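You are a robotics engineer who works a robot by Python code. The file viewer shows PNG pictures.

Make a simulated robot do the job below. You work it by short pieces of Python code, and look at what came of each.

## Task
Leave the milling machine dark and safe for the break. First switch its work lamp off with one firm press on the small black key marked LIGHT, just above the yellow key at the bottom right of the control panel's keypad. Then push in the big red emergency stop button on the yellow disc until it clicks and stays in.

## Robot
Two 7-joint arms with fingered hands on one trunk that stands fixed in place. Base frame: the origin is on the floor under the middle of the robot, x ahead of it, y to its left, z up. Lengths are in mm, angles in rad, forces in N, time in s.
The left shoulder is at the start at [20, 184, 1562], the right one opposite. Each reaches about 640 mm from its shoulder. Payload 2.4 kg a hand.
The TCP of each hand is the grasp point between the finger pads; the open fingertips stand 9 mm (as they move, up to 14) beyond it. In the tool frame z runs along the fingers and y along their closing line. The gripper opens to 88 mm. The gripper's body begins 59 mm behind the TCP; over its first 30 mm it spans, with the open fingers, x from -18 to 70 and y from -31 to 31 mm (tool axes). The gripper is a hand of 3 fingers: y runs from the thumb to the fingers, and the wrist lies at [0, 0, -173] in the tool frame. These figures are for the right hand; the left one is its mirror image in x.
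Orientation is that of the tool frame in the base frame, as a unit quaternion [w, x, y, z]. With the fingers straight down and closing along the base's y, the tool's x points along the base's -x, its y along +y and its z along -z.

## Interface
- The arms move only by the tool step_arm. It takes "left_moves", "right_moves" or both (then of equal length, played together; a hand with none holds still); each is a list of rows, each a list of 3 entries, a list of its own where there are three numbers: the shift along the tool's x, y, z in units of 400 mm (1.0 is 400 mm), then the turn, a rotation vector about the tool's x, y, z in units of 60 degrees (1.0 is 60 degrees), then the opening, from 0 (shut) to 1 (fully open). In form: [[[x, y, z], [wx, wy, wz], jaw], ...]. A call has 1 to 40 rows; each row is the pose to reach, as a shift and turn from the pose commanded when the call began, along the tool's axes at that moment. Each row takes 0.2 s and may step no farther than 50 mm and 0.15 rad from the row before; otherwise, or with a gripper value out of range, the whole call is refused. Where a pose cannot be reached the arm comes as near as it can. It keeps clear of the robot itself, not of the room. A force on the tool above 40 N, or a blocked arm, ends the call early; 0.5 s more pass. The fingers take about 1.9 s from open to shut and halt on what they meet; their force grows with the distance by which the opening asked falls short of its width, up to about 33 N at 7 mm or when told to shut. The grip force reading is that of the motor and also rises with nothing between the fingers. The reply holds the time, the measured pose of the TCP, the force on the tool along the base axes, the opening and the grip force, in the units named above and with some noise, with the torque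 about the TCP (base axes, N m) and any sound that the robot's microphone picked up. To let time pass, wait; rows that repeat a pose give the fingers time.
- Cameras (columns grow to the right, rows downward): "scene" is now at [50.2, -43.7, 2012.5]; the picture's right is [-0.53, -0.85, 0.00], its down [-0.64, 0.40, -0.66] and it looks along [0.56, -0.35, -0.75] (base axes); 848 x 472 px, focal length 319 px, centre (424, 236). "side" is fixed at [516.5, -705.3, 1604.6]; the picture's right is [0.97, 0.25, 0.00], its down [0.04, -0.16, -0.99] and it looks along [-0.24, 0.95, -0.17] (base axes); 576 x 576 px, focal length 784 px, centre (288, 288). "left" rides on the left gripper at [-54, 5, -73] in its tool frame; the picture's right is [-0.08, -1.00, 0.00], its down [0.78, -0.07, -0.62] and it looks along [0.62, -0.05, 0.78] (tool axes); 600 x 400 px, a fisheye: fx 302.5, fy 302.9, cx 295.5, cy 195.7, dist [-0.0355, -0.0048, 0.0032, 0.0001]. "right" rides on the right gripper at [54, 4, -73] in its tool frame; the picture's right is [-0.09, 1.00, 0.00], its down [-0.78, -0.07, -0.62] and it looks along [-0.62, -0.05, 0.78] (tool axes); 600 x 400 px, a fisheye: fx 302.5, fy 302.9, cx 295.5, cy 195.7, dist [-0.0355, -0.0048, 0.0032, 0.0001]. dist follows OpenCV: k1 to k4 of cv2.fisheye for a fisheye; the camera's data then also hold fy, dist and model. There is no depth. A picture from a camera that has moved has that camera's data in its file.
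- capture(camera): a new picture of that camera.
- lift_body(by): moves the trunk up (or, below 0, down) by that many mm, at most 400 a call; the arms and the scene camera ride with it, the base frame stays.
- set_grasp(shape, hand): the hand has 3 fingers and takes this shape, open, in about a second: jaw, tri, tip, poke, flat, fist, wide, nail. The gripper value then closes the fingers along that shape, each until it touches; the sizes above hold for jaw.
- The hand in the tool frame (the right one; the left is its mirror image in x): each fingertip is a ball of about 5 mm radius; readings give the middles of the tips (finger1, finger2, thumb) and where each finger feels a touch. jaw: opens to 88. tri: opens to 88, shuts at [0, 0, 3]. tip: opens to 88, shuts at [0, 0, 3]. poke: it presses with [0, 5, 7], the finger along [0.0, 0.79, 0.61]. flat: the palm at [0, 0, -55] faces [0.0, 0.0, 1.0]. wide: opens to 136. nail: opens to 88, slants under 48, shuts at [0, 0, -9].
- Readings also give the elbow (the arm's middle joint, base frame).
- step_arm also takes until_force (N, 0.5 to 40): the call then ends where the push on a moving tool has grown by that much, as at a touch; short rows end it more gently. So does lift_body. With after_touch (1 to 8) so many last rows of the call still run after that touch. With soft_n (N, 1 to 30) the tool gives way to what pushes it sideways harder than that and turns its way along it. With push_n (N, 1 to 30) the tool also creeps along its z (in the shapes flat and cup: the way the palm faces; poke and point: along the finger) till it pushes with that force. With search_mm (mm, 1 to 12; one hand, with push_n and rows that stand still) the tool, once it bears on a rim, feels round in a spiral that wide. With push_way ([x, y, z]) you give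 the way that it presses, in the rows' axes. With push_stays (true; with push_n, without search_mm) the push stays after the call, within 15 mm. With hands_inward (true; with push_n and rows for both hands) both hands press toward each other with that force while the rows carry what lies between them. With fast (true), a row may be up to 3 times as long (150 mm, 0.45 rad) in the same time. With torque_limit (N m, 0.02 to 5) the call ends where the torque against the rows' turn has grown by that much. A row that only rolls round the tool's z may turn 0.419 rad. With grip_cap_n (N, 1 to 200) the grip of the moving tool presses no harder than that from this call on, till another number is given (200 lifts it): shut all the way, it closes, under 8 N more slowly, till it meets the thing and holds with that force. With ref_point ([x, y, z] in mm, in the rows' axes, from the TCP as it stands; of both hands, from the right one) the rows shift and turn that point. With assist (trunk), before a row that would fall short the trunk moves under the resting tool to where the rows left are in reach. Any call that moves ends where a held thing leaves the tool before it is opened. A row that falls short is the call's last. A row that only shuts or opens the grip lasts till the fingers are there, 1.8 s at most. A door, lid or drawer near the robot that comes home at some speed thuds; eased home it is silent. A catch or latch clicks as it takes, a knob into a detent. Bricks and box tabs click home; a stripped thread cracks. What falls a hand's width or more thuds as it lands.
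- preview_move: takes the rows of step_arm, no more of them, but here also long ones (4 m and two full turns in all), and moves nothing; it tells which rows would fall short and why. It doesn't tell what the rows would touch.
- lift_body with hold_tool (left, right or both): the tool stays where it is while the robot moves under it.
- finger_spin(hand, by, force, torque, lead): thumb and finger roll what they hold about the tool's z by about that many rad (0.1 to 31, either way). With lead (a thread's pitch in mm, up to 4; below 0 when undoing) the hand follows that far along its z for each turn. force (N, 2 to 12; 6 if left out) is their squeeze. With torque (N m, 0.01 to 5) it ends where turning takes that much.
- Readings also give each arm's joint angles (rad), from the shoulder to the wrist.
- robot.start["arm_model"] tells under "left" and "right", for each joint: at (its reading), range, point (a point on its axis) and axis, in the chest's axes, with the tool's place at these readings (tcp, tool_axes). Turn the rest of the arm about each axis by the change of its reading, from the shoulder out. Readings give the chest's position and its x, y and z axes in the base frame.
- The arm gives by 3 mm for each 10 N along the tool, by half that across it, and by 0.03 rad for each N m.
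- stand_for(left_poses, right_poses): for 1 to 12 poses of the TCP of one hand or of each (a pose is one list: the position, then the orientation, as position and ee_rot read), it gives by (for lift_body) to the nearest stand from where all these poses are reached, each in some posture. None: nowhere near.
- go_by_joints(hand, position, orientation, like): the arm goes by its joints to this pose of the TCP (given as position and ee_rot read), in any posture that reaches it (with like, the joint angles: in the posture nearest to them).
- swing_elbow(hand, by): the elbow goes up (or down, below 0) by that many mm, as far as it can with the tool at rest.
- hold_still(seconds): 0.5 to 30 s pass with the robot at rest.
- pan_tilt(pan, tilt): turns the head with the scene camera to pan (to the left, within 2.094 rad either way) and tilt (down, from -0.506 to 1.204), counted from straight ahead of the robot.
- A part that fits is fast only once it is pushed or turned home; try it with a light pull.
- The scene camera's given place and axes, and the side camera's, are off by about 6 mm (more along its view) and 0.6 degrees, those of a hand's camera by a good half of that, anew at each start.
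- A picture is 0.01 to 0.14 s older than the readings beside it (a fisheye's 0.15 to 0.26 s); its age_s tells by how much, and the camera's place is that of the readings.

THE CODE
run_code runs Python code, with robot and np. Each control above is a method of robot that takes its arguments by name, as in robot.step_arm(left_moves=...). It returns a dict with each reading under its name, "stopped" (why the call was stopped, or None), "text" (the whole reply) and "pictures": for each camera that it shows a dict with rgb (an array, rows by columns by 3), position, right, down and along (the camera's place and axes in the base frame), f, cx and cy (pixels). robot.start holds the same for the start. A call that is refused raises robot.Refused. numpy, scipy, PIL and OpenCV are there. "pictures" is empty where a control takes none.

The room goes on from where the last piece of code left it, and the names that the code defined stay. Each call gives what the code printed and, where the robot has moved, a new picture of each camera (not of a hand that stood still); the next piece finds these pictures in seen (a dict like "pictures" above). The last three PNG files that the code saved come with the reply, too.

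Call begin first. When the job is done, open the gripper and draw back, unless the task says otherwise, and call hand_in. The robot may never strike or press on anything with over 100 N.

Request:
begin()

```text
The code runs in /workdir/runs/start0.
time: 0.0
left_position: [316.1, 79.4, 1589.2]
left_ee_rot: [-0.001, 0.0, 1.0, 0.0]
left_wrist_force: [-0.2, -0.6, -0.8]
left_wrist_torque: [0.01, 0.0, 0.01]
left_finger_gap: 88.0
left_gripper_force: 0.1
left_shape: jaw
left_fingertips: [[-8.2, 48.6, 3.1], [8.5, 49.1, 2.2], [0.1, -50.2, 3.7]]
left_joint angles: [2.466, 0.368, 1.129, 1.496, 2.386, 1.613, -0.618]
left_elbow: [172.6, 246.7, 1734.4]
right_position: [324.0, -190.1, 1600.1]
right_ee_rot: [0.0, 0.0, 1.0, 0.0]
right_wrist_force: [-0.1, -0.2, 0.2]
right_wrist_torque: [-0.03, 0.0, 0.0]
right_finger_gap: 88.2
right_gripper_force: 0.1
right_shape: jaw
right_fingertips: [[8.0, 49.1, 3.4], [-8.3, 49.4, 4.2], [0.2, -49.0, 2.9]]
right_joint angles: [2.599, 0.627, 0.908, 1.517, 2.337, 1.686, 2.227]
right_elbow: [139.0, -307.6, 1731.7]
trunk travel left (down, up): [-775.0, 55.0]
chest position: [0.2, -0.7, 1562.6]
chest axes: [[1.0, 0.0, -0.0002], [0.0, 1.0, 0.0], [0.0002, 0.0, 1.0]]
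head pan, tilt: [-0.56, 0.846]
at 0 s; pictures: scene, right, left, side
```

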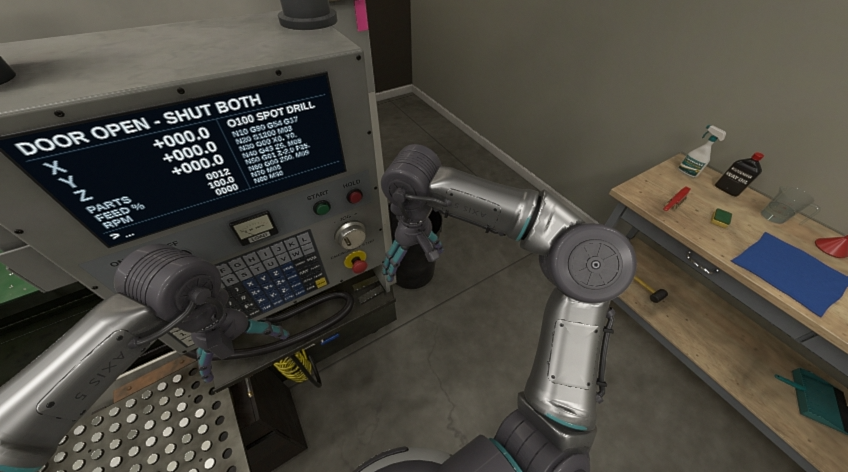

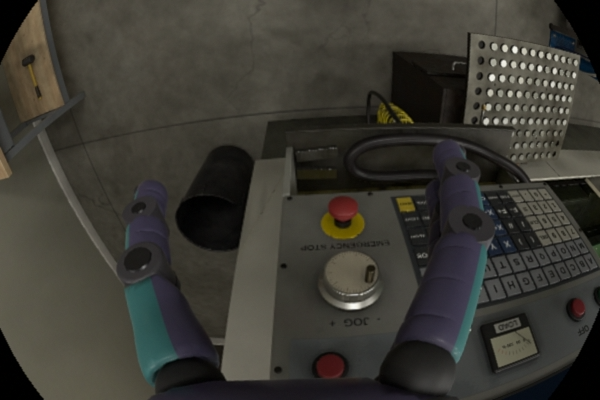

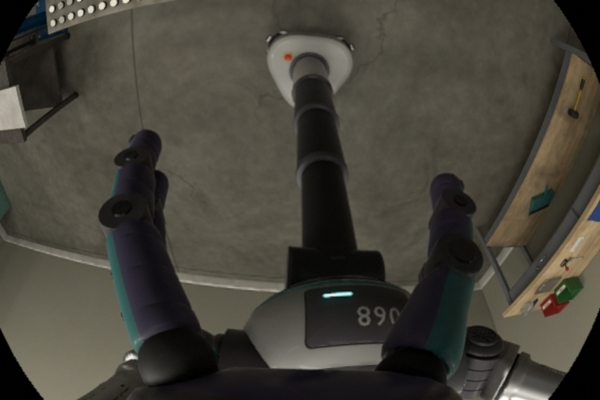

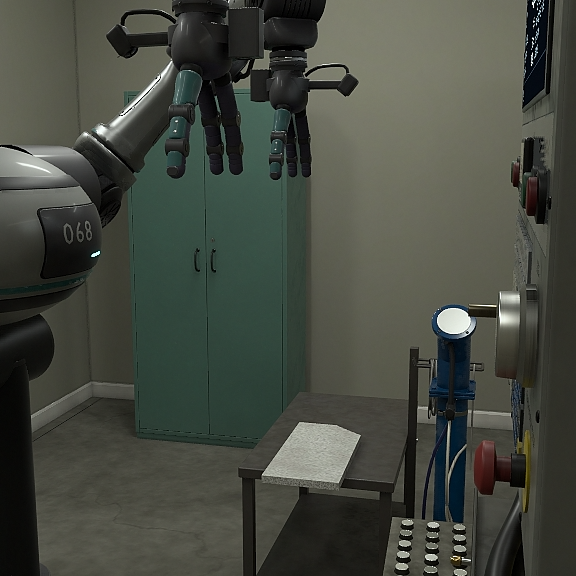

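```python
from PIL import Image
import cv2
st=robot.start
print({k:v for k,v in st.items() if k not in('pictures','text')})
for k,p in st['pictures'].items():
    print(k,{a:(b if a!='rgb' else b.shape) for a,b in p.items()})
def crop(p,x0,y0,x1,y1,s,name):
    im=Image.fromarray(p['rgb'][y0:y1,x0:x1]).resize((int((x1-x0)*s),int((y1-y0)*s)),Image.LANCZOS); im.save(name)
crop(st['pictures']['scene'],180,160,420,360,4,'a.png')
crop(st['pictures']['right'],260,150,600,400,3,'b.png')
```

```text
{'stopped': None, 'time': 0.0, 'left_position': [316.1, 79.4, 1589.2], 'left_ee_rot': [-0.001, 0.0, 1.0, 0.0], 'left_wrist_force': [-0.2, -0.6, -0.8], 'left_wrist_torque': [0.01, 0.0, 0.01], 'left_finger_gap': 88.0, 'left_gripper_force': 0.1, 'left_shape': 'jaw', 'left_fingertips': [[-8.2, 48.6, 3.1], [8.5, 49.1, 2.2], [0.1, -50.2, 3.7]], 'left_joint angles': [2.466, 0.368, 1.129, 1.496, 2.386, 1.613, -0.618], 'left_elbow': [172.6, 246.7, 1734.4], 'right_position': [324.0, -190.1, 1600.1], 'right_ee_rot': [0.0, 0.0, 1.0, 0.0], 'right_wrist_force': [-0.1, -0.2, 0.2], 'right_wrist_torque': [-0.03, 0.0, 0.0], 'right_finger_gap': 88.2, 'right_gripper_force': 0.1, 'right_shape': 'jaw', 'right_fingertips': [[8.0, 49.1, 3.4], [-8.3, 49.4, 4.2], [0.2, -49.0, 2.9]], 'right_joint angles': [2.599, 0.627, 0.908, 1.517, 2.337, 1.686, 2.227], 'right_elbow': [139.0, -307.6, 1731.7], 'trunk travel left (down, up)': [-775.0, 55.0], 'chest position': [0.2, -0.7, 1562.6], 'chest axes': [[1.0, 0.0, -0.0002], [0.0, 1.0, 0.0], [0.0002, 0.0, 1.0]], 'head pan, tilt': [-0.56, 0.846], 'arm_model': {'left': {'at': [2.46632, 0.36792, 1.12975, 1.49487, 2.38587, 1.61303, -0.6182], 'range': [[-1.15192, 2.96706], [-0.40143, 2.56563], [-2.56563, 2.56563], [0.03491, 2.51327], [-2.86234, 2.86234], [-2.00713, 2.00713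], [-3.00197, 3.00197]], 'point': [[19.6, 123.2, 0.2], [19.6, 184.4, 0.2], [61.5, 210.2, 52.5], [173.1, 248.3, 174.1], [228.2, 201.9, 196.2], [315.2, 79.7, 202.6], [315.2, 79.7, 147.6]], 'axis': [[0.0, -1.0, 0.0], [-0.7807, 0.0, 0.6249], [-0.5831, -0.3597, -0.7284], [0.61, 0.3983, -0.685], [-0.5792, 0.8141, -0.0425], [0.8148, 0.5797, 0.0002], [-0.0003, 0.0001, 1.0]], 'slides': [False, False, False, False, False, False, False], 'tcp': [315.3, 79.6, 29.5], 'tool_axes': [[-1.0, -0.0002, -0.0003], [-0.0002, 1.0, -0.0001], [0.0003, -0.0001, -1.0]]}, 'right': {'at': [2.5988, 0.62675, 0.90687, 1.51687, 2.33717, 1.68546, 2.22669], 'range': [[-1.15192, 2.96706], [-0.40143, 2.56563], [-2.56563, 2.56563], [0.03491, 2.51327], [-2.86234, 2.86234], [-2.00713, 2.00713], [-3.00197, 3.00197]], 'point': [[19.6, -123.1, 0.2], [19.6, -184.3, 0.2], [49.6, -226.3, 50.0], [139.7, -307.8, 168.2], [205.2, -281.3, 194.3], [323.5, -190.4, 211.6], [323.5, -190.4, 156.6]], 'axis': [[0.0, -1.0, 0.0], [0.8564, 0.0, -0.5163], [0.4181, -0.5865, 0.6937], [-0.4879, 0.4991, 0.7161], [0.7876, 0.6054, 0.1148], [-0.6094, 0.7928, 0.0006], [-0.0001, 0.0006, -1.0]], 'slides': [False, False, False, False, False, False, False], 'tcp': [323.5, -190.3, 38.5], 'tool_axes': [[-1.0, 0.0005, 0.0001], [0.0005, 1.0, 0.0006], [-0.0001, 0.0006, -1.0]]}}}
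scene {'position': array([  50.2,  -43.7, 2012.5]), 'right': array([-5.308e-01, -8.475e-01,  1.000e-04]), 'down': array([-0.6351,  0.3977, -0.6622]), 'along': array([ 0.5612, -0.3516, -0.7493]), 'f': 319.2, 'cx': 424.0, 'cy': 236.0, 'age_s': 0.041, 'rgb': (472, 848, 3)}
right {'position': array([ 269.9, -185.8, 1671.8]), 'right': array([8.470e-02, 9.965e-01, 5.000e-04]), 'down': array([ 0.7815, -0.0667,  0.6203]), 'along': array([ 0.6181, -0.0521, -0.7843]), 'f': 302.5, 'cx': 295.5, 'cy': 195.7, 'fy': 302.9, 'dist': array([-0.0355, -0.0048,  0.0032,  0.0001]), 'model': 'fisheye', 'age_s': 0.246, 'rgb': (400, 600, 3)}
left {'position': array([ 369.4,   84. , 1663.2]), 'right': array([ 0.0867, -0.9962,  0.0012]), 'down': array([-0.7796, -0.0672,  0.6226]), 'along': array([-0.6203, -0.0548, -0.7825]), 'f': 302.5, 'cx': 295.5, 'cy': 195.7, 'fy': 302.9, 'dist': array([-0.0355, -0.0048,  0.0032,  0.0001]), 'model': 'fisheye', 'age_s': 0.22, 'rgb': (400, 600, 3)}
side {'position': array([ 516.5, -705.3, 1604.6]), 'right': array([0.969 , 0.2469, 0.    ]), 'down': array([ 0.0419, -0.1645, -0.9855]), 'along': array([-0.2433,  0.955 , -0.1697]), 'f': 784.5, 'cx': 288.0, 'cy': 288.0, 'age_s': 0.102, 'rgb': (576, 576, 3)}
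at 0 s; pictures: a.png, b.png
```

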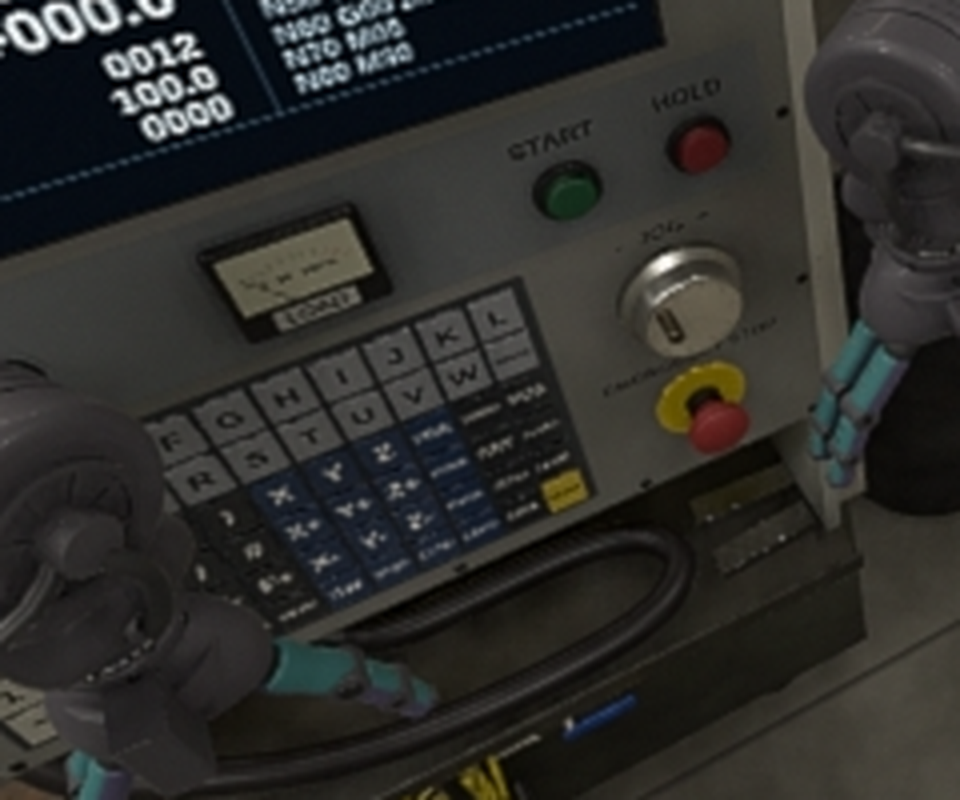

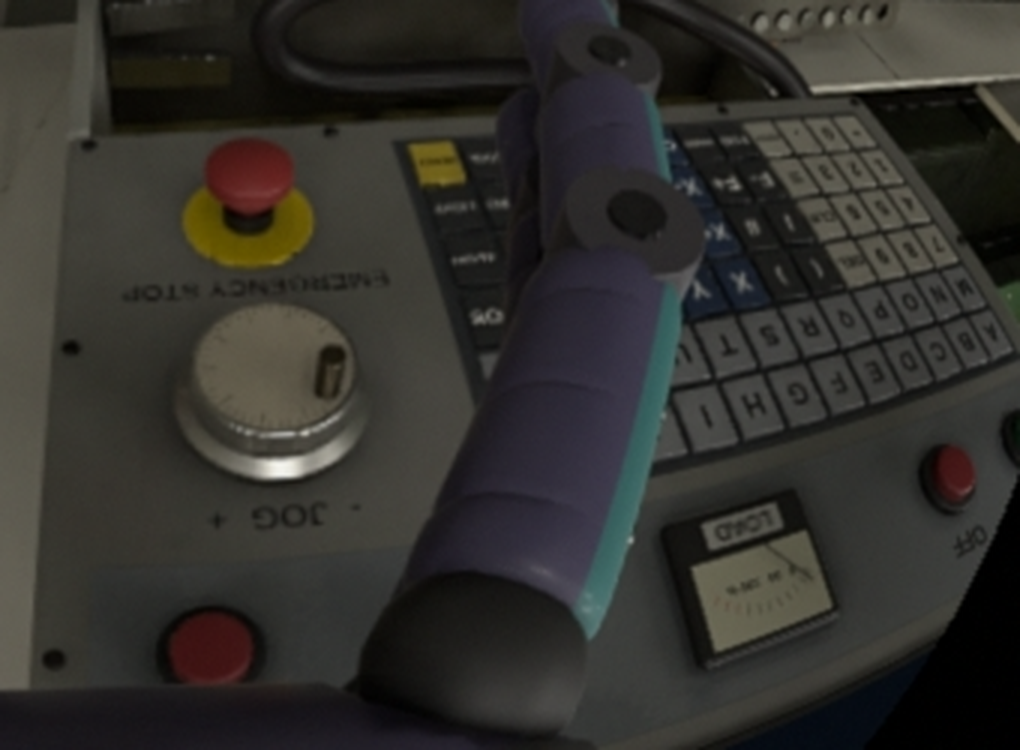

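```python
from scipy.spatial.transform import Rotation as Rot
def ray(p,u,v):
    if p.get('model')=='fisheye':
        K=np.array([[p['f'],0,p['cx']],[0,p['fy'],p['cy']],[0,0,1]])
        x,y=cv2.fisheye.undistortPoints(np.array([[[u,v]]],float),K,np.array(p['dist'],float))[0,0]
    else:
        x,y=(u-p['cx'])/p['f'],(v-p['cy'])/p['f']
    d=x*np.array(p['right'])+y*np.array(p['down'])+np.array(p['along'])
    return np.array(p['position'],float),d/np.linalg.norm(d)
def proj(p,X):
    d=np.array(X,float)-p['position']; c=np.array([d@p['right'],d@p['down'],d@p['along']])
    if p.get('model')=='fisheye':
        r=np.hypot(c[0],c[1]); th=np.arctan2(r,c[2]); k=p['dist']
        td=th*(1+k[0]*th**2+k[1]*th**4+k[2]*th**6+k[3]*th**8)
        return np.array([p['cx']+p['f']*td*c[0]/r,p['cy']+p['fy']*td*c[1]/r])
    return np.array([p['cx']+p['f']*c[0]/c[2],p['cy']+p['f']*c[1]/c[2]])
def tri(rs):
    A=np.zeros((3,3));b=np.zeros(3)
    for o,d in rs:
        M=np.eye(3)-np.outer(d,d);A+=M;b+=M@o
    X=np.linalg.solve(A,b)
    return X,[round(float(np.linalg.norm(np.cross(X-o,d))),1) for o,d in rs]
P0=st['pictures']
def s(u,v): return ray(P0['scene'],180+u/4-.5,160+v/4-.5)
def r(u,v): return ray(P0['right'],260+u/3-.5,150+v/3-.5)
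for n,a,b in [('estop',(720,428),(250,168)),('yellowdisc',(701,399),(248,222)),('yellowkey',(564,493),(437,163)),('light',(553,461),(455,208)),('hold',(704,148),(210,652)),('screw1',(646,484),(331,131)),('screw2',(801,278),(70,347)),('screw3',(783,112),(54,659)),('I',(343,378),(708,416)),('G',(228,421),(800,392)),('load',(318,307),(741,524))]:
    print(n,tri([s(*a),r(*b)]))
print(tri([s(720,428),r(250,168),ray(P0['side'],477,467)]))
res=robot.pan_tilt(pan=0.5,tilt=0.6)
p=robot.capture(camera='scene')
print(p.keys())
```

```text
estop (array([ 504.08159545, -149.81392711, 1402.44691058]), [2.0, 2.0])
yellowdisc (array([ 532.32525591, -149.76295089, 1401.54133458]), [0.5, 0.5])
yellowkey (array([ 535.05673912,  -57.62222338, 1370.53813787]), [0.7, 0.7])
light (array([ 533.79779375,  -58.88912164, 1403.12428749]), [1.4, 1.4])
hold (array([ 529.95867202, -180.7358761 , 1585.73924348]), [2.9, 2.9])
screw1 (array([ 533.00547027, -103.53048825, 1345.24080897]), [1.1, 1.1])
screw2 (array([ 535.96289432, -224.15413989, 1460.29305496]), [2.1, 2.1])
screw3 (array([ 537.87906412, -227.53022985, 1583.08722344]), [3.0, 3.0])
I (array([ 533.97668195,   13.74420936, 1528.17448298]), [1.7, 1.7])
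G (array([ 536.49223115,   65.89502053, 1527.60125581]), [2.0, 2.0])
load (array([ 532.89577091,    7.77687287, 1576.40569186]), [2.3, 2.3])
(array([ 517.9002609 , -150.70348316, 1383.1559549 ]), [3.8, 3.8, 2.8])
dict_keys(['stopped', 'text', 'taken', 'pictures'])
at 2 s; pictures: scene, side
```

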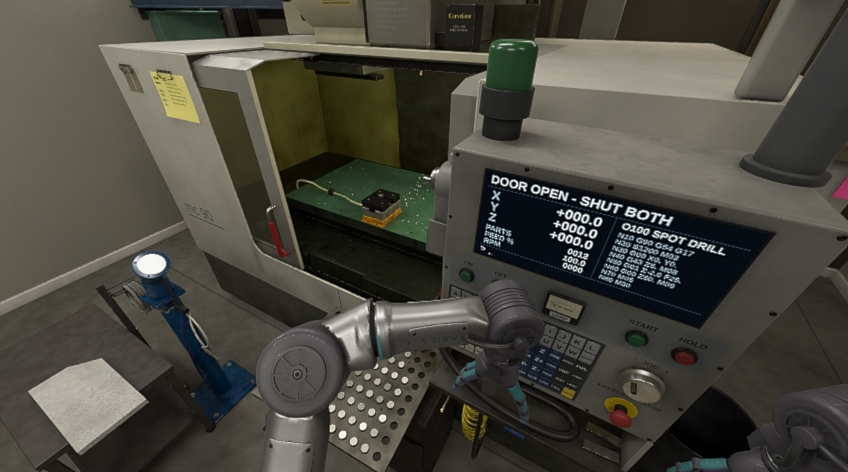

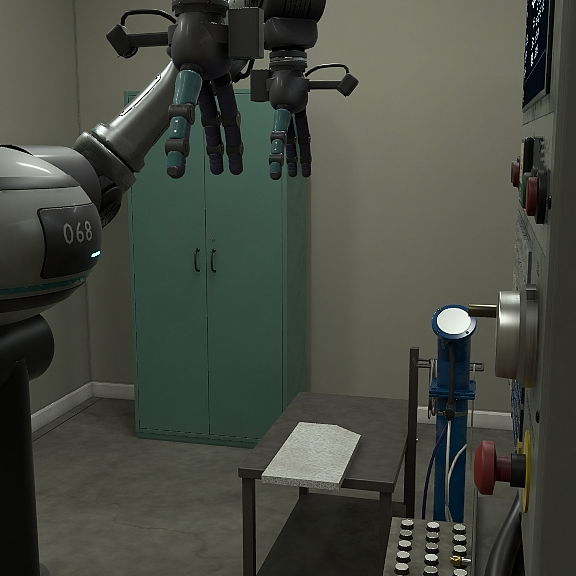

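```python
P1=dict(seen)
res=robot.set_grasp(shape='poke',hand='right')
print(res['text'])
robot.pan_tilt(pan=0.6,tilt=0.35)
p=robot.capture(camera='scene')['pictures']['scene']; lamp0=p
crop(p,200,80,520,340,3,'a.png')
p=robot.capture(camera='side')['pictures']['side']
crop(p,80,0,380,220,3,'b.png')
```

```text
time: 3.3
left_position: [316.1, 79.4, 1589.2]
left_ee_rot: [-0.001, 0.0, 1.0, 0.0]
left_wrist_force: [0.8, 0.6, -0.4]
left_wrist_torque: [0.01, 0.01, -0.05]
left_finger_gap: 88.0
left_gripper_force: 0.0
left_shape: jaw
left_fingertips: [[-8.2, 48.6, 3.1], [8.5, 49.1, 2.2], [0.1, -50.2, 3.7]]
left_joint angles: [2.466, 0.368, 1.129, 1.496, 2.386, 1.613, -0.618]
left_elbow: [172.6, 246.7, 1734.4]
right_position: [323.9, -190.1, 1600.1]
right_ee_rot: [0.0, 0.0, 1.0, 0.0]
right_wrist_force: [-0.6, -0.6, -0.3]
right_wrist_torque: [0.0, -0.03, -0.04]
right_finger_gap: 0.1
right_gripper_force: 0.0
right_shape: poke
right_fingertips: [[7.8, 8.9, -12.2], [-7.8, 9.4, -12.1], [0.6, 17.5, -7.9]]
right_joint angles: [2.599, 0.627, 0.908, 1.517, 2.337, 1.686, 2.227]
right_elbow: [139.0, -307.6, 1731.7]
trunk travel left (down, up): [-775.0, 55.0]
chest position: [0.2, -0.7, 1562.6]
chest axes: [[1.0, 0.0, -0.0002], [0.0, 1.0, 0.0], [0.0002, 0.0, 1.0]]
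head pan, tilt: [0.501, 0.602]
at 4 s; pictures: scene, right, side, a.png, b.png
```

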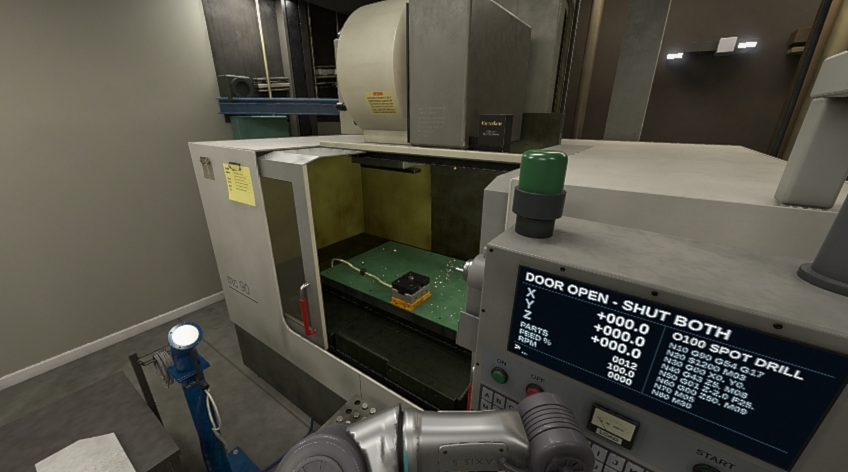

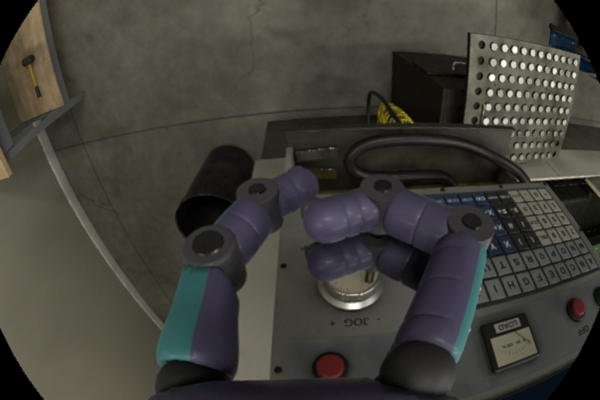

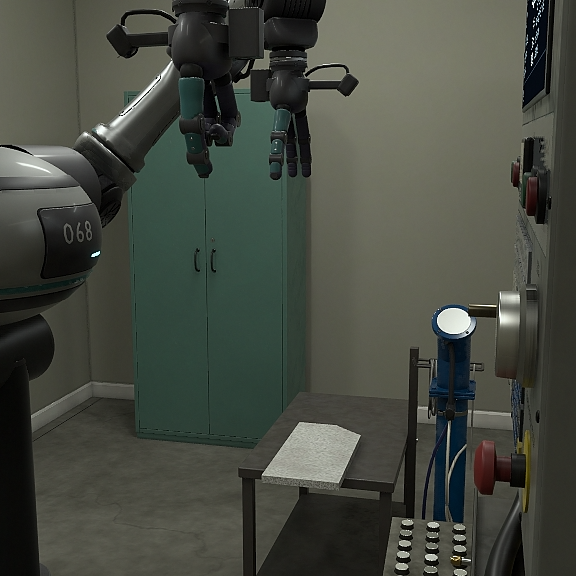

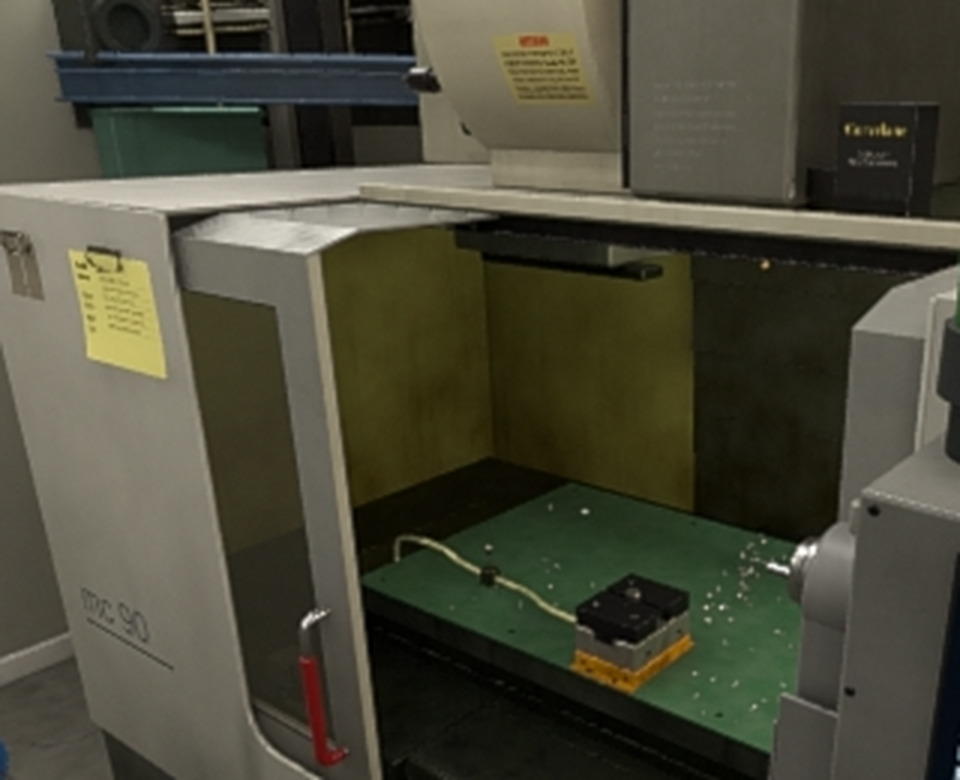

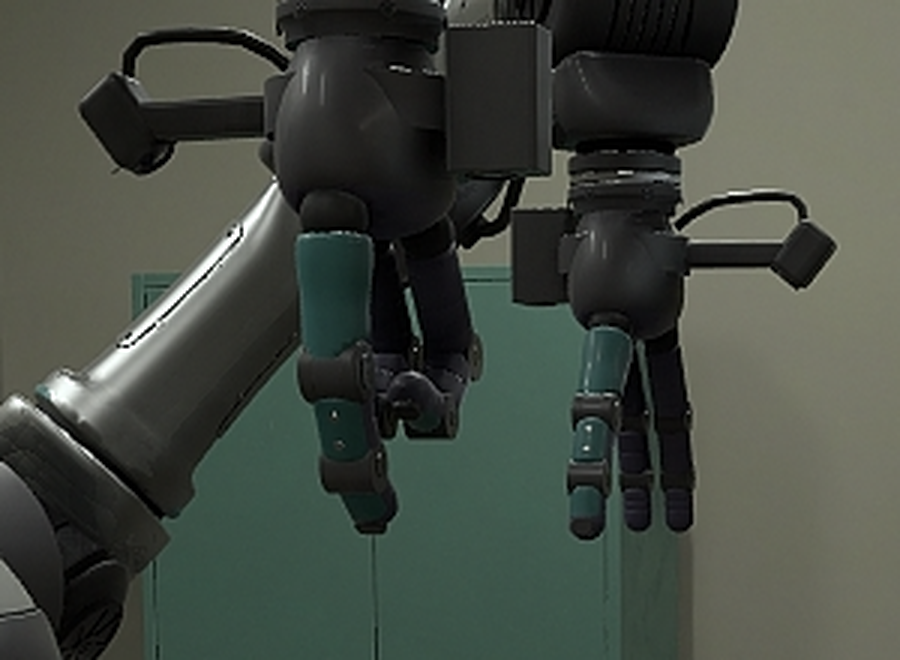

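```python
res=robot.hold_still(seconds=0.5)
print(res['right_fingertips'],res['right_finger_gap'])
pr=robot.capture(camera='right')['pictures']['right']
crop(pr,130,130,520,400,2.5,'a.png')
def q2R(q): return Rot.from_quat([q[1],q[2],q[3],q[0]]).as_matrix()
def R2q(R):
    q=Rot.from_matrix(R).as_quat(); return [float(q[3]),float(q[0]),float(q[1]),float(q[2])]
def frame(z,x):
    z=np.array(z,float);z/=np.linalg.norm(z);x=np.array(x,float);x-=z*(x@z);x/=np.linalg.norm(x)
    return np.stack([x,np.cross(z,x),z],1)
for nm,x in [('cam up',[0,0,1]),('cam down',[0,0,-1]),('cam right',[0,-1,0]),('cam left',[0,1,0])]:
    R=frame([1,0,0],x)
    poses=[list(p)+R2q(R) for p in ([430,-60,1385],[548,-60,1385],[450,-150,1380],[525,-150,1380])]
    try:
        print(nm,robot.stand_for(right_poses=poses)['text'])
    except Exception as e: print(nm,e)
```

```text
[[7.6, 6.9, -21.3], [-8.4, 7.8, -22.7], [0.2, 0.6, 2.3]] 0.1
cam up by: -100.0
cam down by: -100.0
cam right by: -100.0
cam left by: -100.0
at 5 s; pictures: scene, side, a.png
```

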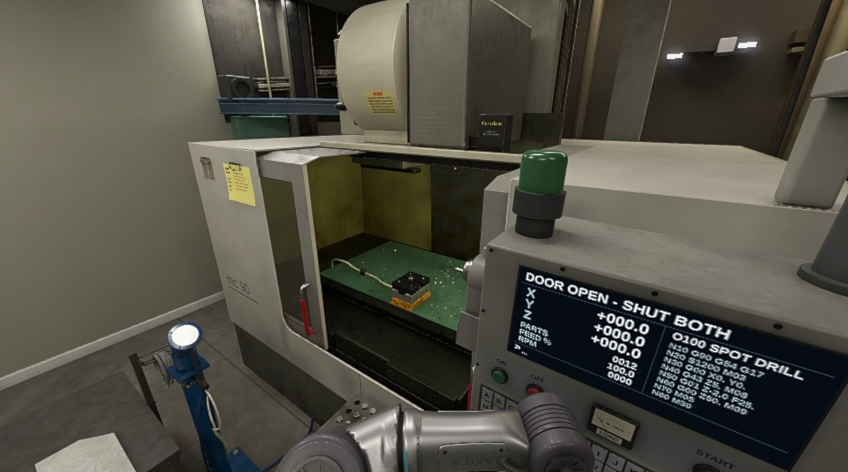

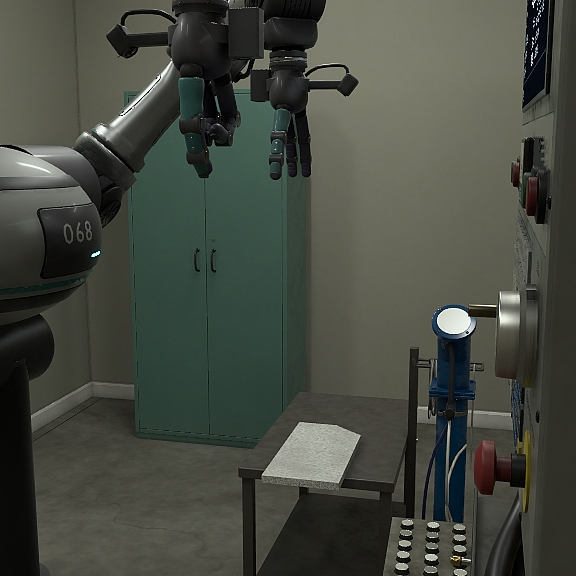

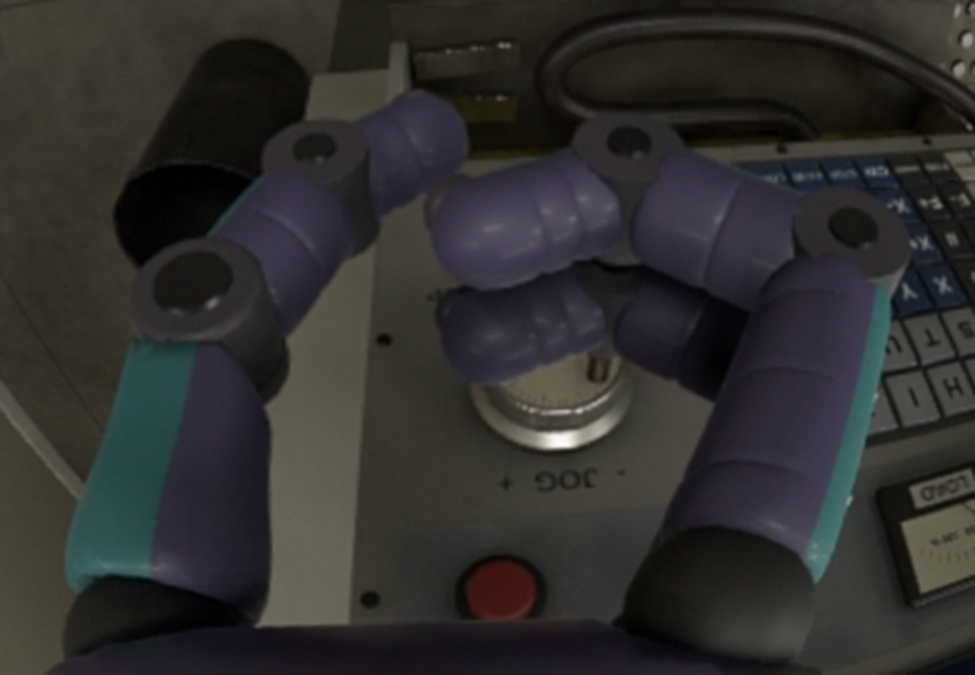

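```python
last=robot.lift_body(by=-100)
def pose(h,res=None):
    res=res or last
    return np.array(res[h+'_position']),q2R(res[h+'_ee_rot'])
def rows_path(h,wps,jaw=0.0,dmax=30,amax=0.12):
    p0,R0=pose(h); rows=[]; pa,Ra=p0,R0
    for pb,Rb in wps:
        pb=np.array(pb,float); w=Rot.from_matrix(Ra.T@Rb).as_rotvec()
        n=max(1,int(np.ceil(max(np.linalg.norm(pb-pa)/dmax,np.linalg.norm(w)/amax))))
        for i in range(1,n+1):
            p=pa+(pb-pa)*i/n; R=Ra@Rot.from_rotvec(w*i/n).as_matrix()
            rows.append([(R0.T@(p-p0)/400).tolist(),(Rot.from_matrix(R0.T@R).as_rotvec()/np.radians(60)).tolist(),jaw])
        pa,Ra=pb,Rb
    return rows
def show(res,h='right'):
    print(res['stopped'],{k.replace(h+'_',''):v for k,v in res.items() if k.startswith(h) or k in('time',)})
    for l in res['text'].split('\n'):
        if not(l.startswith('left_') or l.startswith('right_') or l.startswith('chest') or l.startswith('trunk') or l.startswith('head') or l.startswith('time')): print('  >>',l)
show(last)
Rup=frame([1,0,0],[0,0,1]); Rdn=frame([1,0,0],[0,0,-1]); Rr=frame([1,0,0],[0,-1,0]); Rl=frame([1,0,0],[0,1,0])
for nm,wps in [('dn',[([440,-130,1400],Rdn)]),('right',[([440,-130,1400],Rr)]),('left',[([440,-130,1400],Rl)]),
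   ('up via right',[([420,-150,1430],frame([1,0,-0.6],[0,-1,0])),([440,-130,1400],frame([1,0,0],[0,-0.1,1]))]),
   ('up via left',[([420,-150,1430],frame([1,0,-0.6],[0,1,0])),([440,-130,1400],frame([1,0,0],[0,0.1,1]))])]:
    rows=rows_path('right',wps)
    try: print(nm,len(rows),robot.preview_move(right_moves=rows)['text'])
    except Exception as e: print(nm,e)
```

```text
None {'time': 6.7, 'position': [324.0, -190.2, 1500.3], 'ee_rot': [0.0, 0.0, 1.0, 0.001], 'wrist_force': [0.3, 0.9, -0.6], 'wrist_torque': [0.02, 0.0, 0.02], 'finger_gap': 0.1, 'gripper_force': 0.0, 'shape': 'poke', 'fingertips': [[7.6, 6.9, -21.3], [-8.4, 7.8, -22.7], [0.2, 0.6, 2.3]], 'joint angles': [2.601, 0.627, 0.904, 1.518, 2.339, 1.684, 2.227], 'elbow': [139.1, -308.2, 1630.2]}
dn 14 every row is in reach
right fingertips at the last pose, as now bent (base frame): [[418.0, -123.0, 1392.0], [418.0, -123.0, 1408.0], [442.0, -129.0, 1400.0]]
right 18 every row is in reach
right fingertips at the last pose, as now bent (base frame): [[418.0, -138.0, 1393.0], [418.0, -122.0, 1393.0], [442.0, -130.0, 1399.0]]
left 18 right hand would fall short: row 15, 16, 17, 18 (row 15: joint 5, 7 at its end (1 is at the shoulder); short by 9.0 mm and 0.105 rad; another posture of the arm reaches the last pose; with assist the robot looks for a place from which the rows are in reach)
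right fingertips at the last pose, as now bent (base frame): [[418.0, -122.0, 1407.0], [418.0, -138.0, 1407.0], [442.0, -130.0, 1401.0]]
up via right 29 every row is in reach
right fingertips at the last pose, as now bent (base frame): [[418.0, -138.0, 1407.0], [418.0, -137.0, 1391.0], [442.0, -131.0, 1399.0]]
up via left 29 right hand would fall short: row 13, 14, 15, 16, 17, 18, 19, 20, 21, 22, 23, 24, 25, 26, 27, 28, 29 (row 13: joint 1, 5, 7 at its end (1 is at the shoulder); short by 5.0 mm and 0.07 rad; another posture of the arm reaches the last pose; with assist the robot looks for a place from which the rows are in reach)
right fingertips at the last pose, as now bent (base frame): [[418.0, -137.0, 1408.0], [418.0, -138.0, 1392.0], [442.0, -131.0, 1400.0]]
at 7 s; pictures: scene, right, left, side
```

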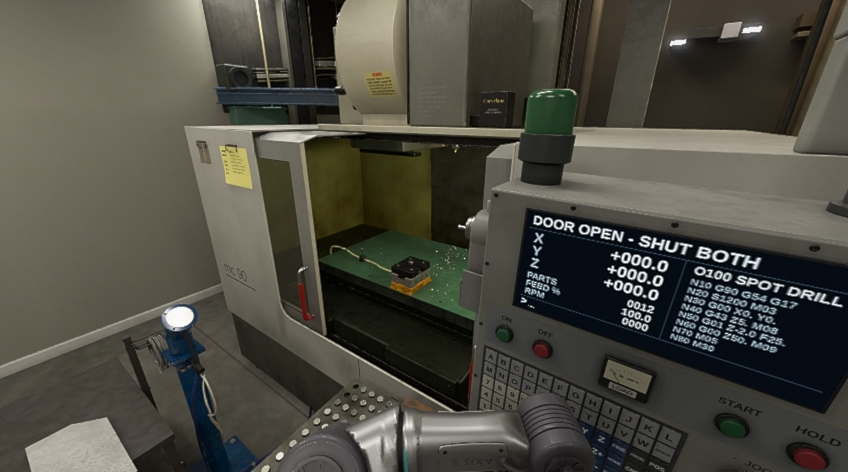

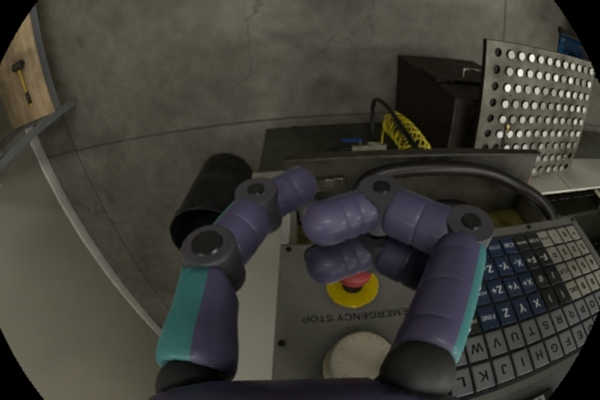

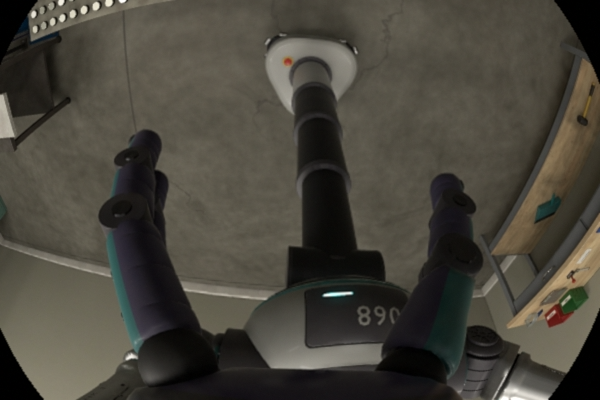

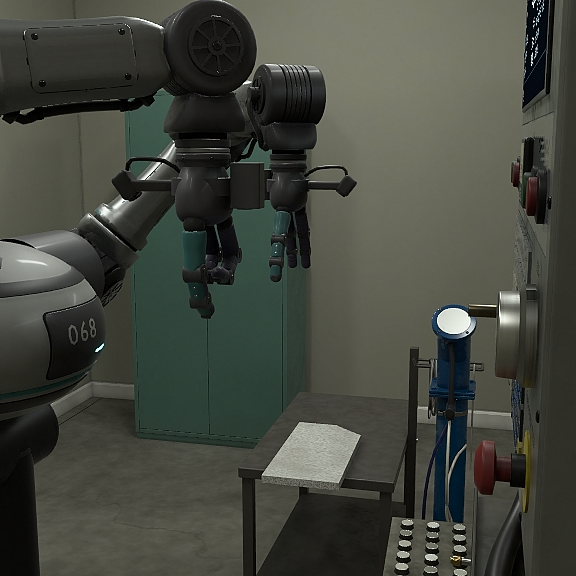

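```python
lamp1=seen['scene']
rows=rows_path('right',[([410,-150,1430],frame([1,0,-0.6],[0,-1,0])),([435,-120,1400],frame([1,0,0],[0,-0.2,1])),([440,-100,1400],Rup)])
print(robot.preview_move(right_moves=rows)['text'])
last=robot.step_arm(right_moves=rows); show(last)
last=robot.pan_tilt(pan=0.0,tilt=0.75)
```

```text
right hand would fall short: row 31 (row 31: the arm would meet the other arm; short by 8.0 mm and 5.061 rad; another posture of the arm reaches the last pose; with assist the robot looks for a place from which the rows are in reach)
right fingertips at the last pose, as now bent (base frame): [[418.0, -107.0, 1407.0], [418.0, -107.0, 1391.0], [442.0, -101.0, 1399.0]]
None {'time': 13.5, 'position': [440.3, -99.5, 1399.5], 'ee_rot': [0.0, 0.709, 0.0, 0.706], 'wrist_force': [-0.1, 0.3, 0.1], 'wrist_torque': [0.0, 0.03, -0.03], 'finger_gap': 0.1, 'gripper_force': 0.0, 'shape': 'poke', 'fingertips': [[7.6, 6.9, -21.3], [-8.4, 7.8, -22.7], [0.2, 0.6, 2.3]], 'joint angles': [2.304, -0.017, 0.37, 2.136, 0.26, 1.44, 1.267], 'elbow': [214.6, -170.8, 1602.2], "right joints allow a turn about the tool's z of": [3.84, -4.538]}
  >> right joints allow a turn about the tool's z of: [3.84, -4.538]
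at 15 s; pictures: scene, right, side
```

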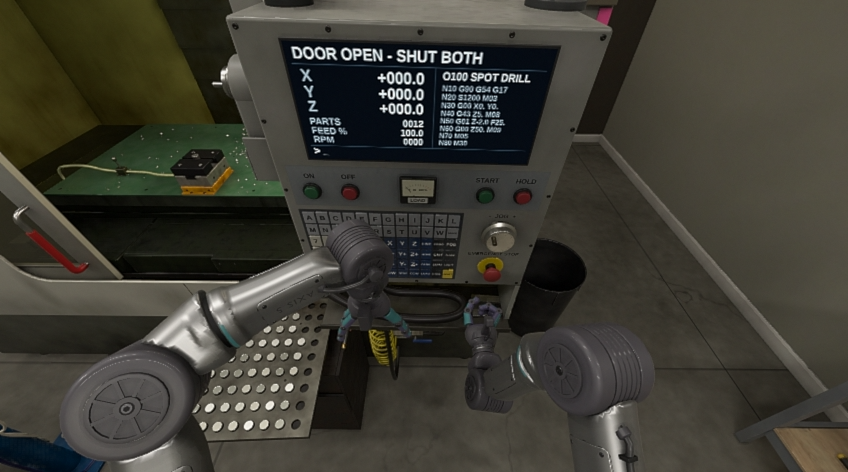

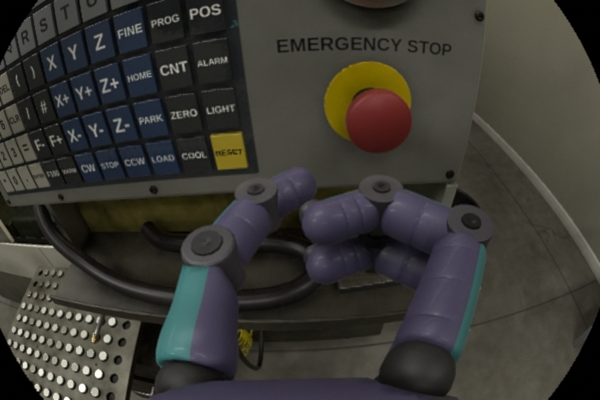

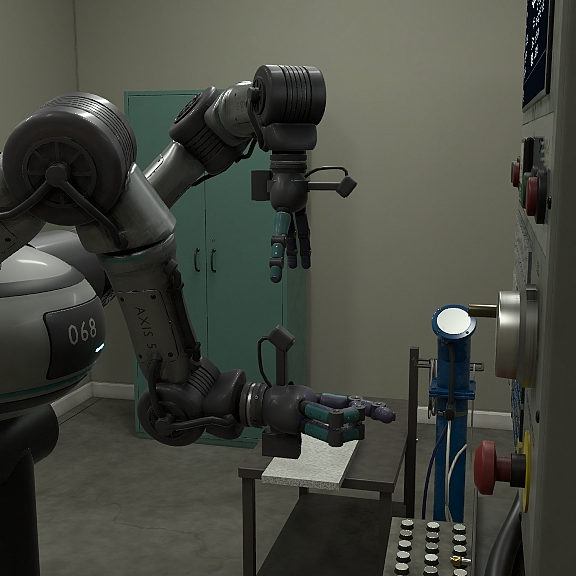

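```python
V=[seen['right']]; S1=seen['scene']
Image.fromarray(V[0]['rgb']).save('v0.png')
def move(h,wps,jaw=None,dmax=30,amax=0.12,**kw):
    global last
    jaw=(0.0 if h=='right' else 1.0) if jaw is None else jaw
    rows=rows_path(h,wps,jaw,dmax,amax)
    t=robot.preview_move(**{h+'_moves':rows})['text']
    if 'every row is in reach' not in t:
        print('NOT MOVED',t); return False
    last=robot.step_arm(**{h+'_moves':rows},**kw); show(last,h); return True
pL,RL=pose('left')
move('left',[([300,220,1489],RL)])
crop(V[0],150,0,450,200,3.5,'a.png')
for wps in ([([470,-60,1390],Rup)],[([470,-60,1390],Rup),([555,-60,1385],Rup)],[([470,-150,1380],Rup),([535,-150,1380],Rup)]):
    print(robot.preview_move(right_moves=rows_path('right',wps))['text'])
```

```text
None {'time': 16.4, 'position': [300.4, 218.7, 1490.0], 'ee_rot': [-0.001, 0.0, 1.0, 0.0], 'wrist_force': [-0.7, -0.2, 0.5], 'wrist_torque': [0.01, -0.02, -0.03], 'finger_gap': 88.0, 'gripper_force': 0.1, 'shape': 'jaw', 'fingertips': [[-8.2, 48.6, 3.1], [8.5, 49.1, 2.2], [0.1, -50.2, 3.7]], 'joint angles': [2.58, 0.829, 1.019, 1.681, 2.222, 1.761, -0.845], 'elbow': [125.5, 345.8, 1605.4], "left joints allow a turn about the tool's z of": [2.269, -4.189]}
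  >> left joints allow a turn about the tool's z of: [2.269, -4.189]
every row is in reach
right fingertips at the last pose, as now bent (base frame): [[448.0, -68.0, 1398.0], [448.0, -68.0, 1382.0], [472.0, -62.0, 1390.0]]
every row is in reach
right fingertips at the last pose, as now bent (base frame): [[533.0, -68.0, 1393.0], [533.0, -68.0, 1377.0], [557.0, -62.0, 1386.0]]
every row is in reach
right fingertips at the last pose, as now bent (base frame): [[513.0, -158.0, 1388.0], [513.0, -158.0, 1372.0], [537.0, -152.0, 1381.0]]
at 16 s; pictures: scene, left, side, v0.png, a.png
```

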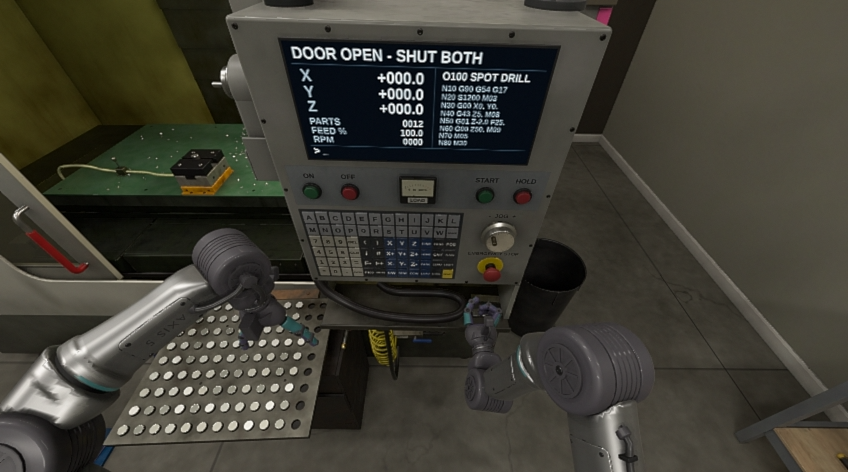

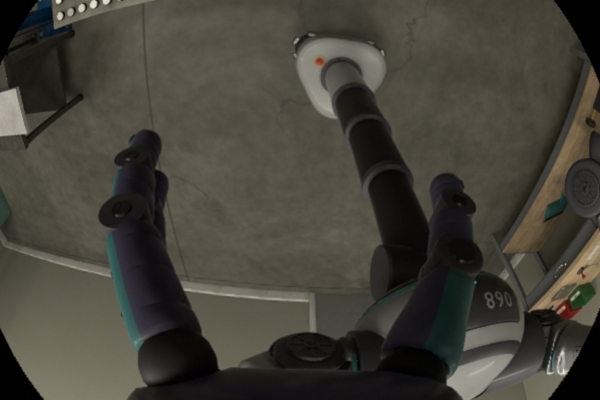

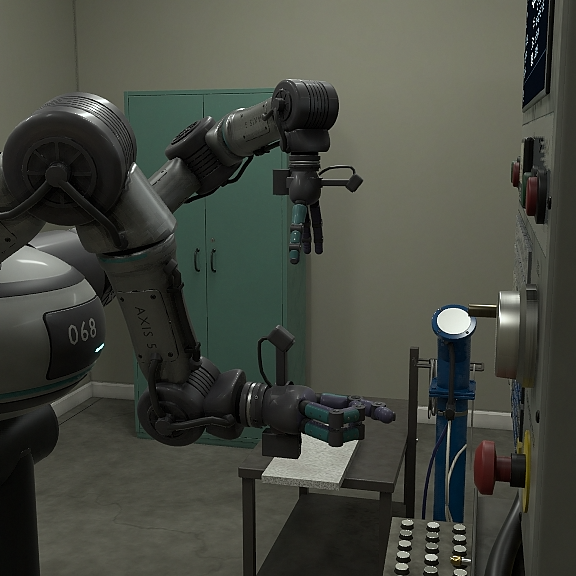

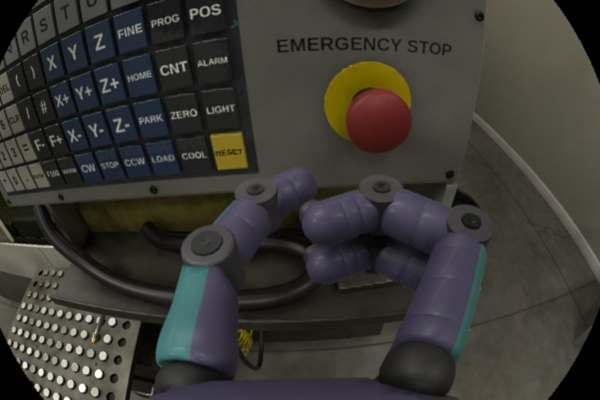

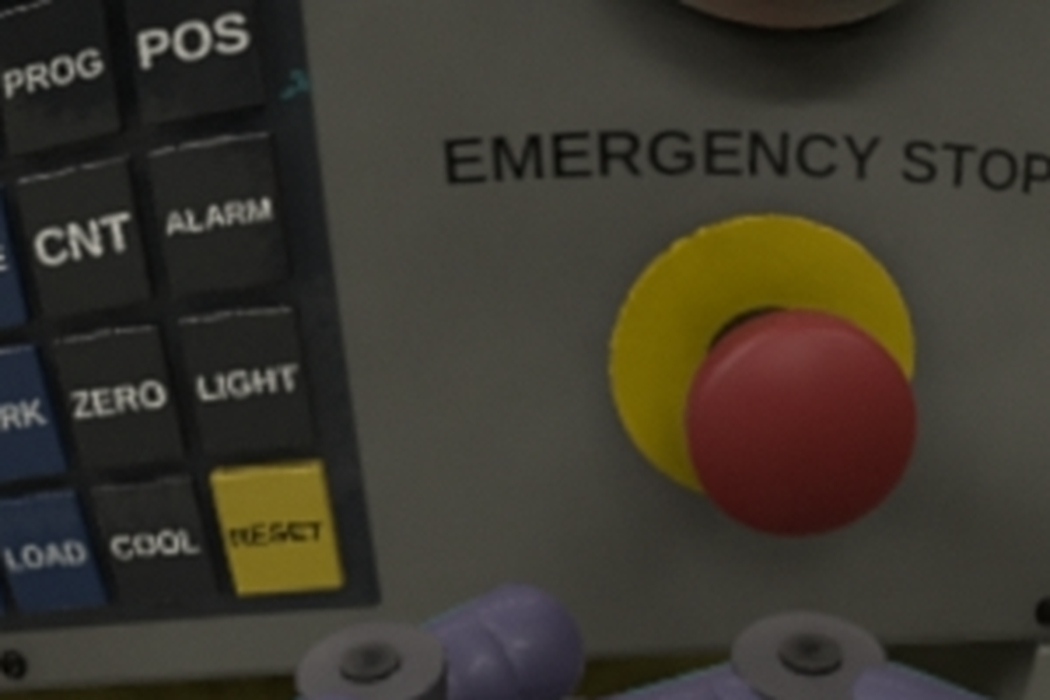

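```python
def cap(c='right'):
    global last
    last=robot.hold_still(seconds=0.5)
    return robot.capture(camera=c)['pictures'][c]
move('right',[([460,-140,1365],Rup)]); V.append(cap())
move('right',[([470,-25,1375],Rup)]); V.append(cap())
move('right',[([490,-60,1382],Rup)]); V.append(cap())
for i in (1,2,3):
    crop(V[i],100,0,500,230,2.6,f'v{i}.png')
```

```text
None {'time': 17.4, 'position': [459.5, -138.4, 1364.7], 'ee_rot': [-0.001, 0.706, 0.0, 0.708], 'wrist_force': [-0.5, 0.0, -1.3], 'wrist_torque': [0.04, 0.02, 0.01], 'finger_gap': 0.1, 'gripper_force': 0.1, 'shape': 'poke', 'fingertips': [[7.6, 6.9, -21.3], [-8.4, 7.8, -22.7], [0.2, 0.6, 2.3]], 'joint angles': [2.161, 0.051, 0.23, 2.035, 0.086, 1.452, 1.342], 'elbow': [230.3, -189.5, 1575.1], "right joints allow a turn about the tool's z of": [3.665, -4.712]}
  >> right joints allow a turn about the tool's z of: [3.665, -4.712]
None {'time': 19.3, 'position': [468.1, -27.3, 1373.8], 'ee_rot': [0.002, 0.706, 0.001, 0.708], 'wrist_force': [-0.7, 0.2, -0.4], 'wrist_torque': [0.01, 0.0, -0.01], 'finger_gap': 0.1, 'gripper_force': 0.1, 'shape': 'poke', 'fingertips': [[7.6, 6.9, -21.3], [-8.4, 7.8, -22.7], [0.2, 0.6, 2.3]], 'joint angles': [2.108, -0.187, 0.503, 1.792, 0.403, 1.395, 1.124], 'elbow': [231.4, -128.4, 1561.5], "right joints allow a turn about the tool's z of": [3.84, -4.363]}
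  >> right joints allow a turn about the tool's z of: [3.84, -4.363]
None {'time': 20.7, 'position': [491.4, -58.5, 1383.3], 'ee_rot': [0.002, 0.706, 0.002, 0.708], 'wrist_force': [0.7, -0.6, -0.1], 'wrist_torque': [0.0, 0.0, 0.04], 'finger_gap': 0.1, 'gripper_force': 0.0, 'shape': 'poke', 'fingertips': [[7.6, 6.9, -21.3], [-8.4, 7.8, -22.7], [0.2, 0.6, 2.3]], 'joint angles': [2.124, -0.098, 0.433, 1.763, 0.311, 1.299, 1.147], 'elbow': [234.9, -153.0, 1565.7], "right joints allow a turn about the tool's z of": [3.84, -4.363]}
  >> right joints allow a turn about the tool's z of: [3.84, -4.363]
at 21 s; pictures: scene, right, side, v1.png, v2.png, v3.png
```

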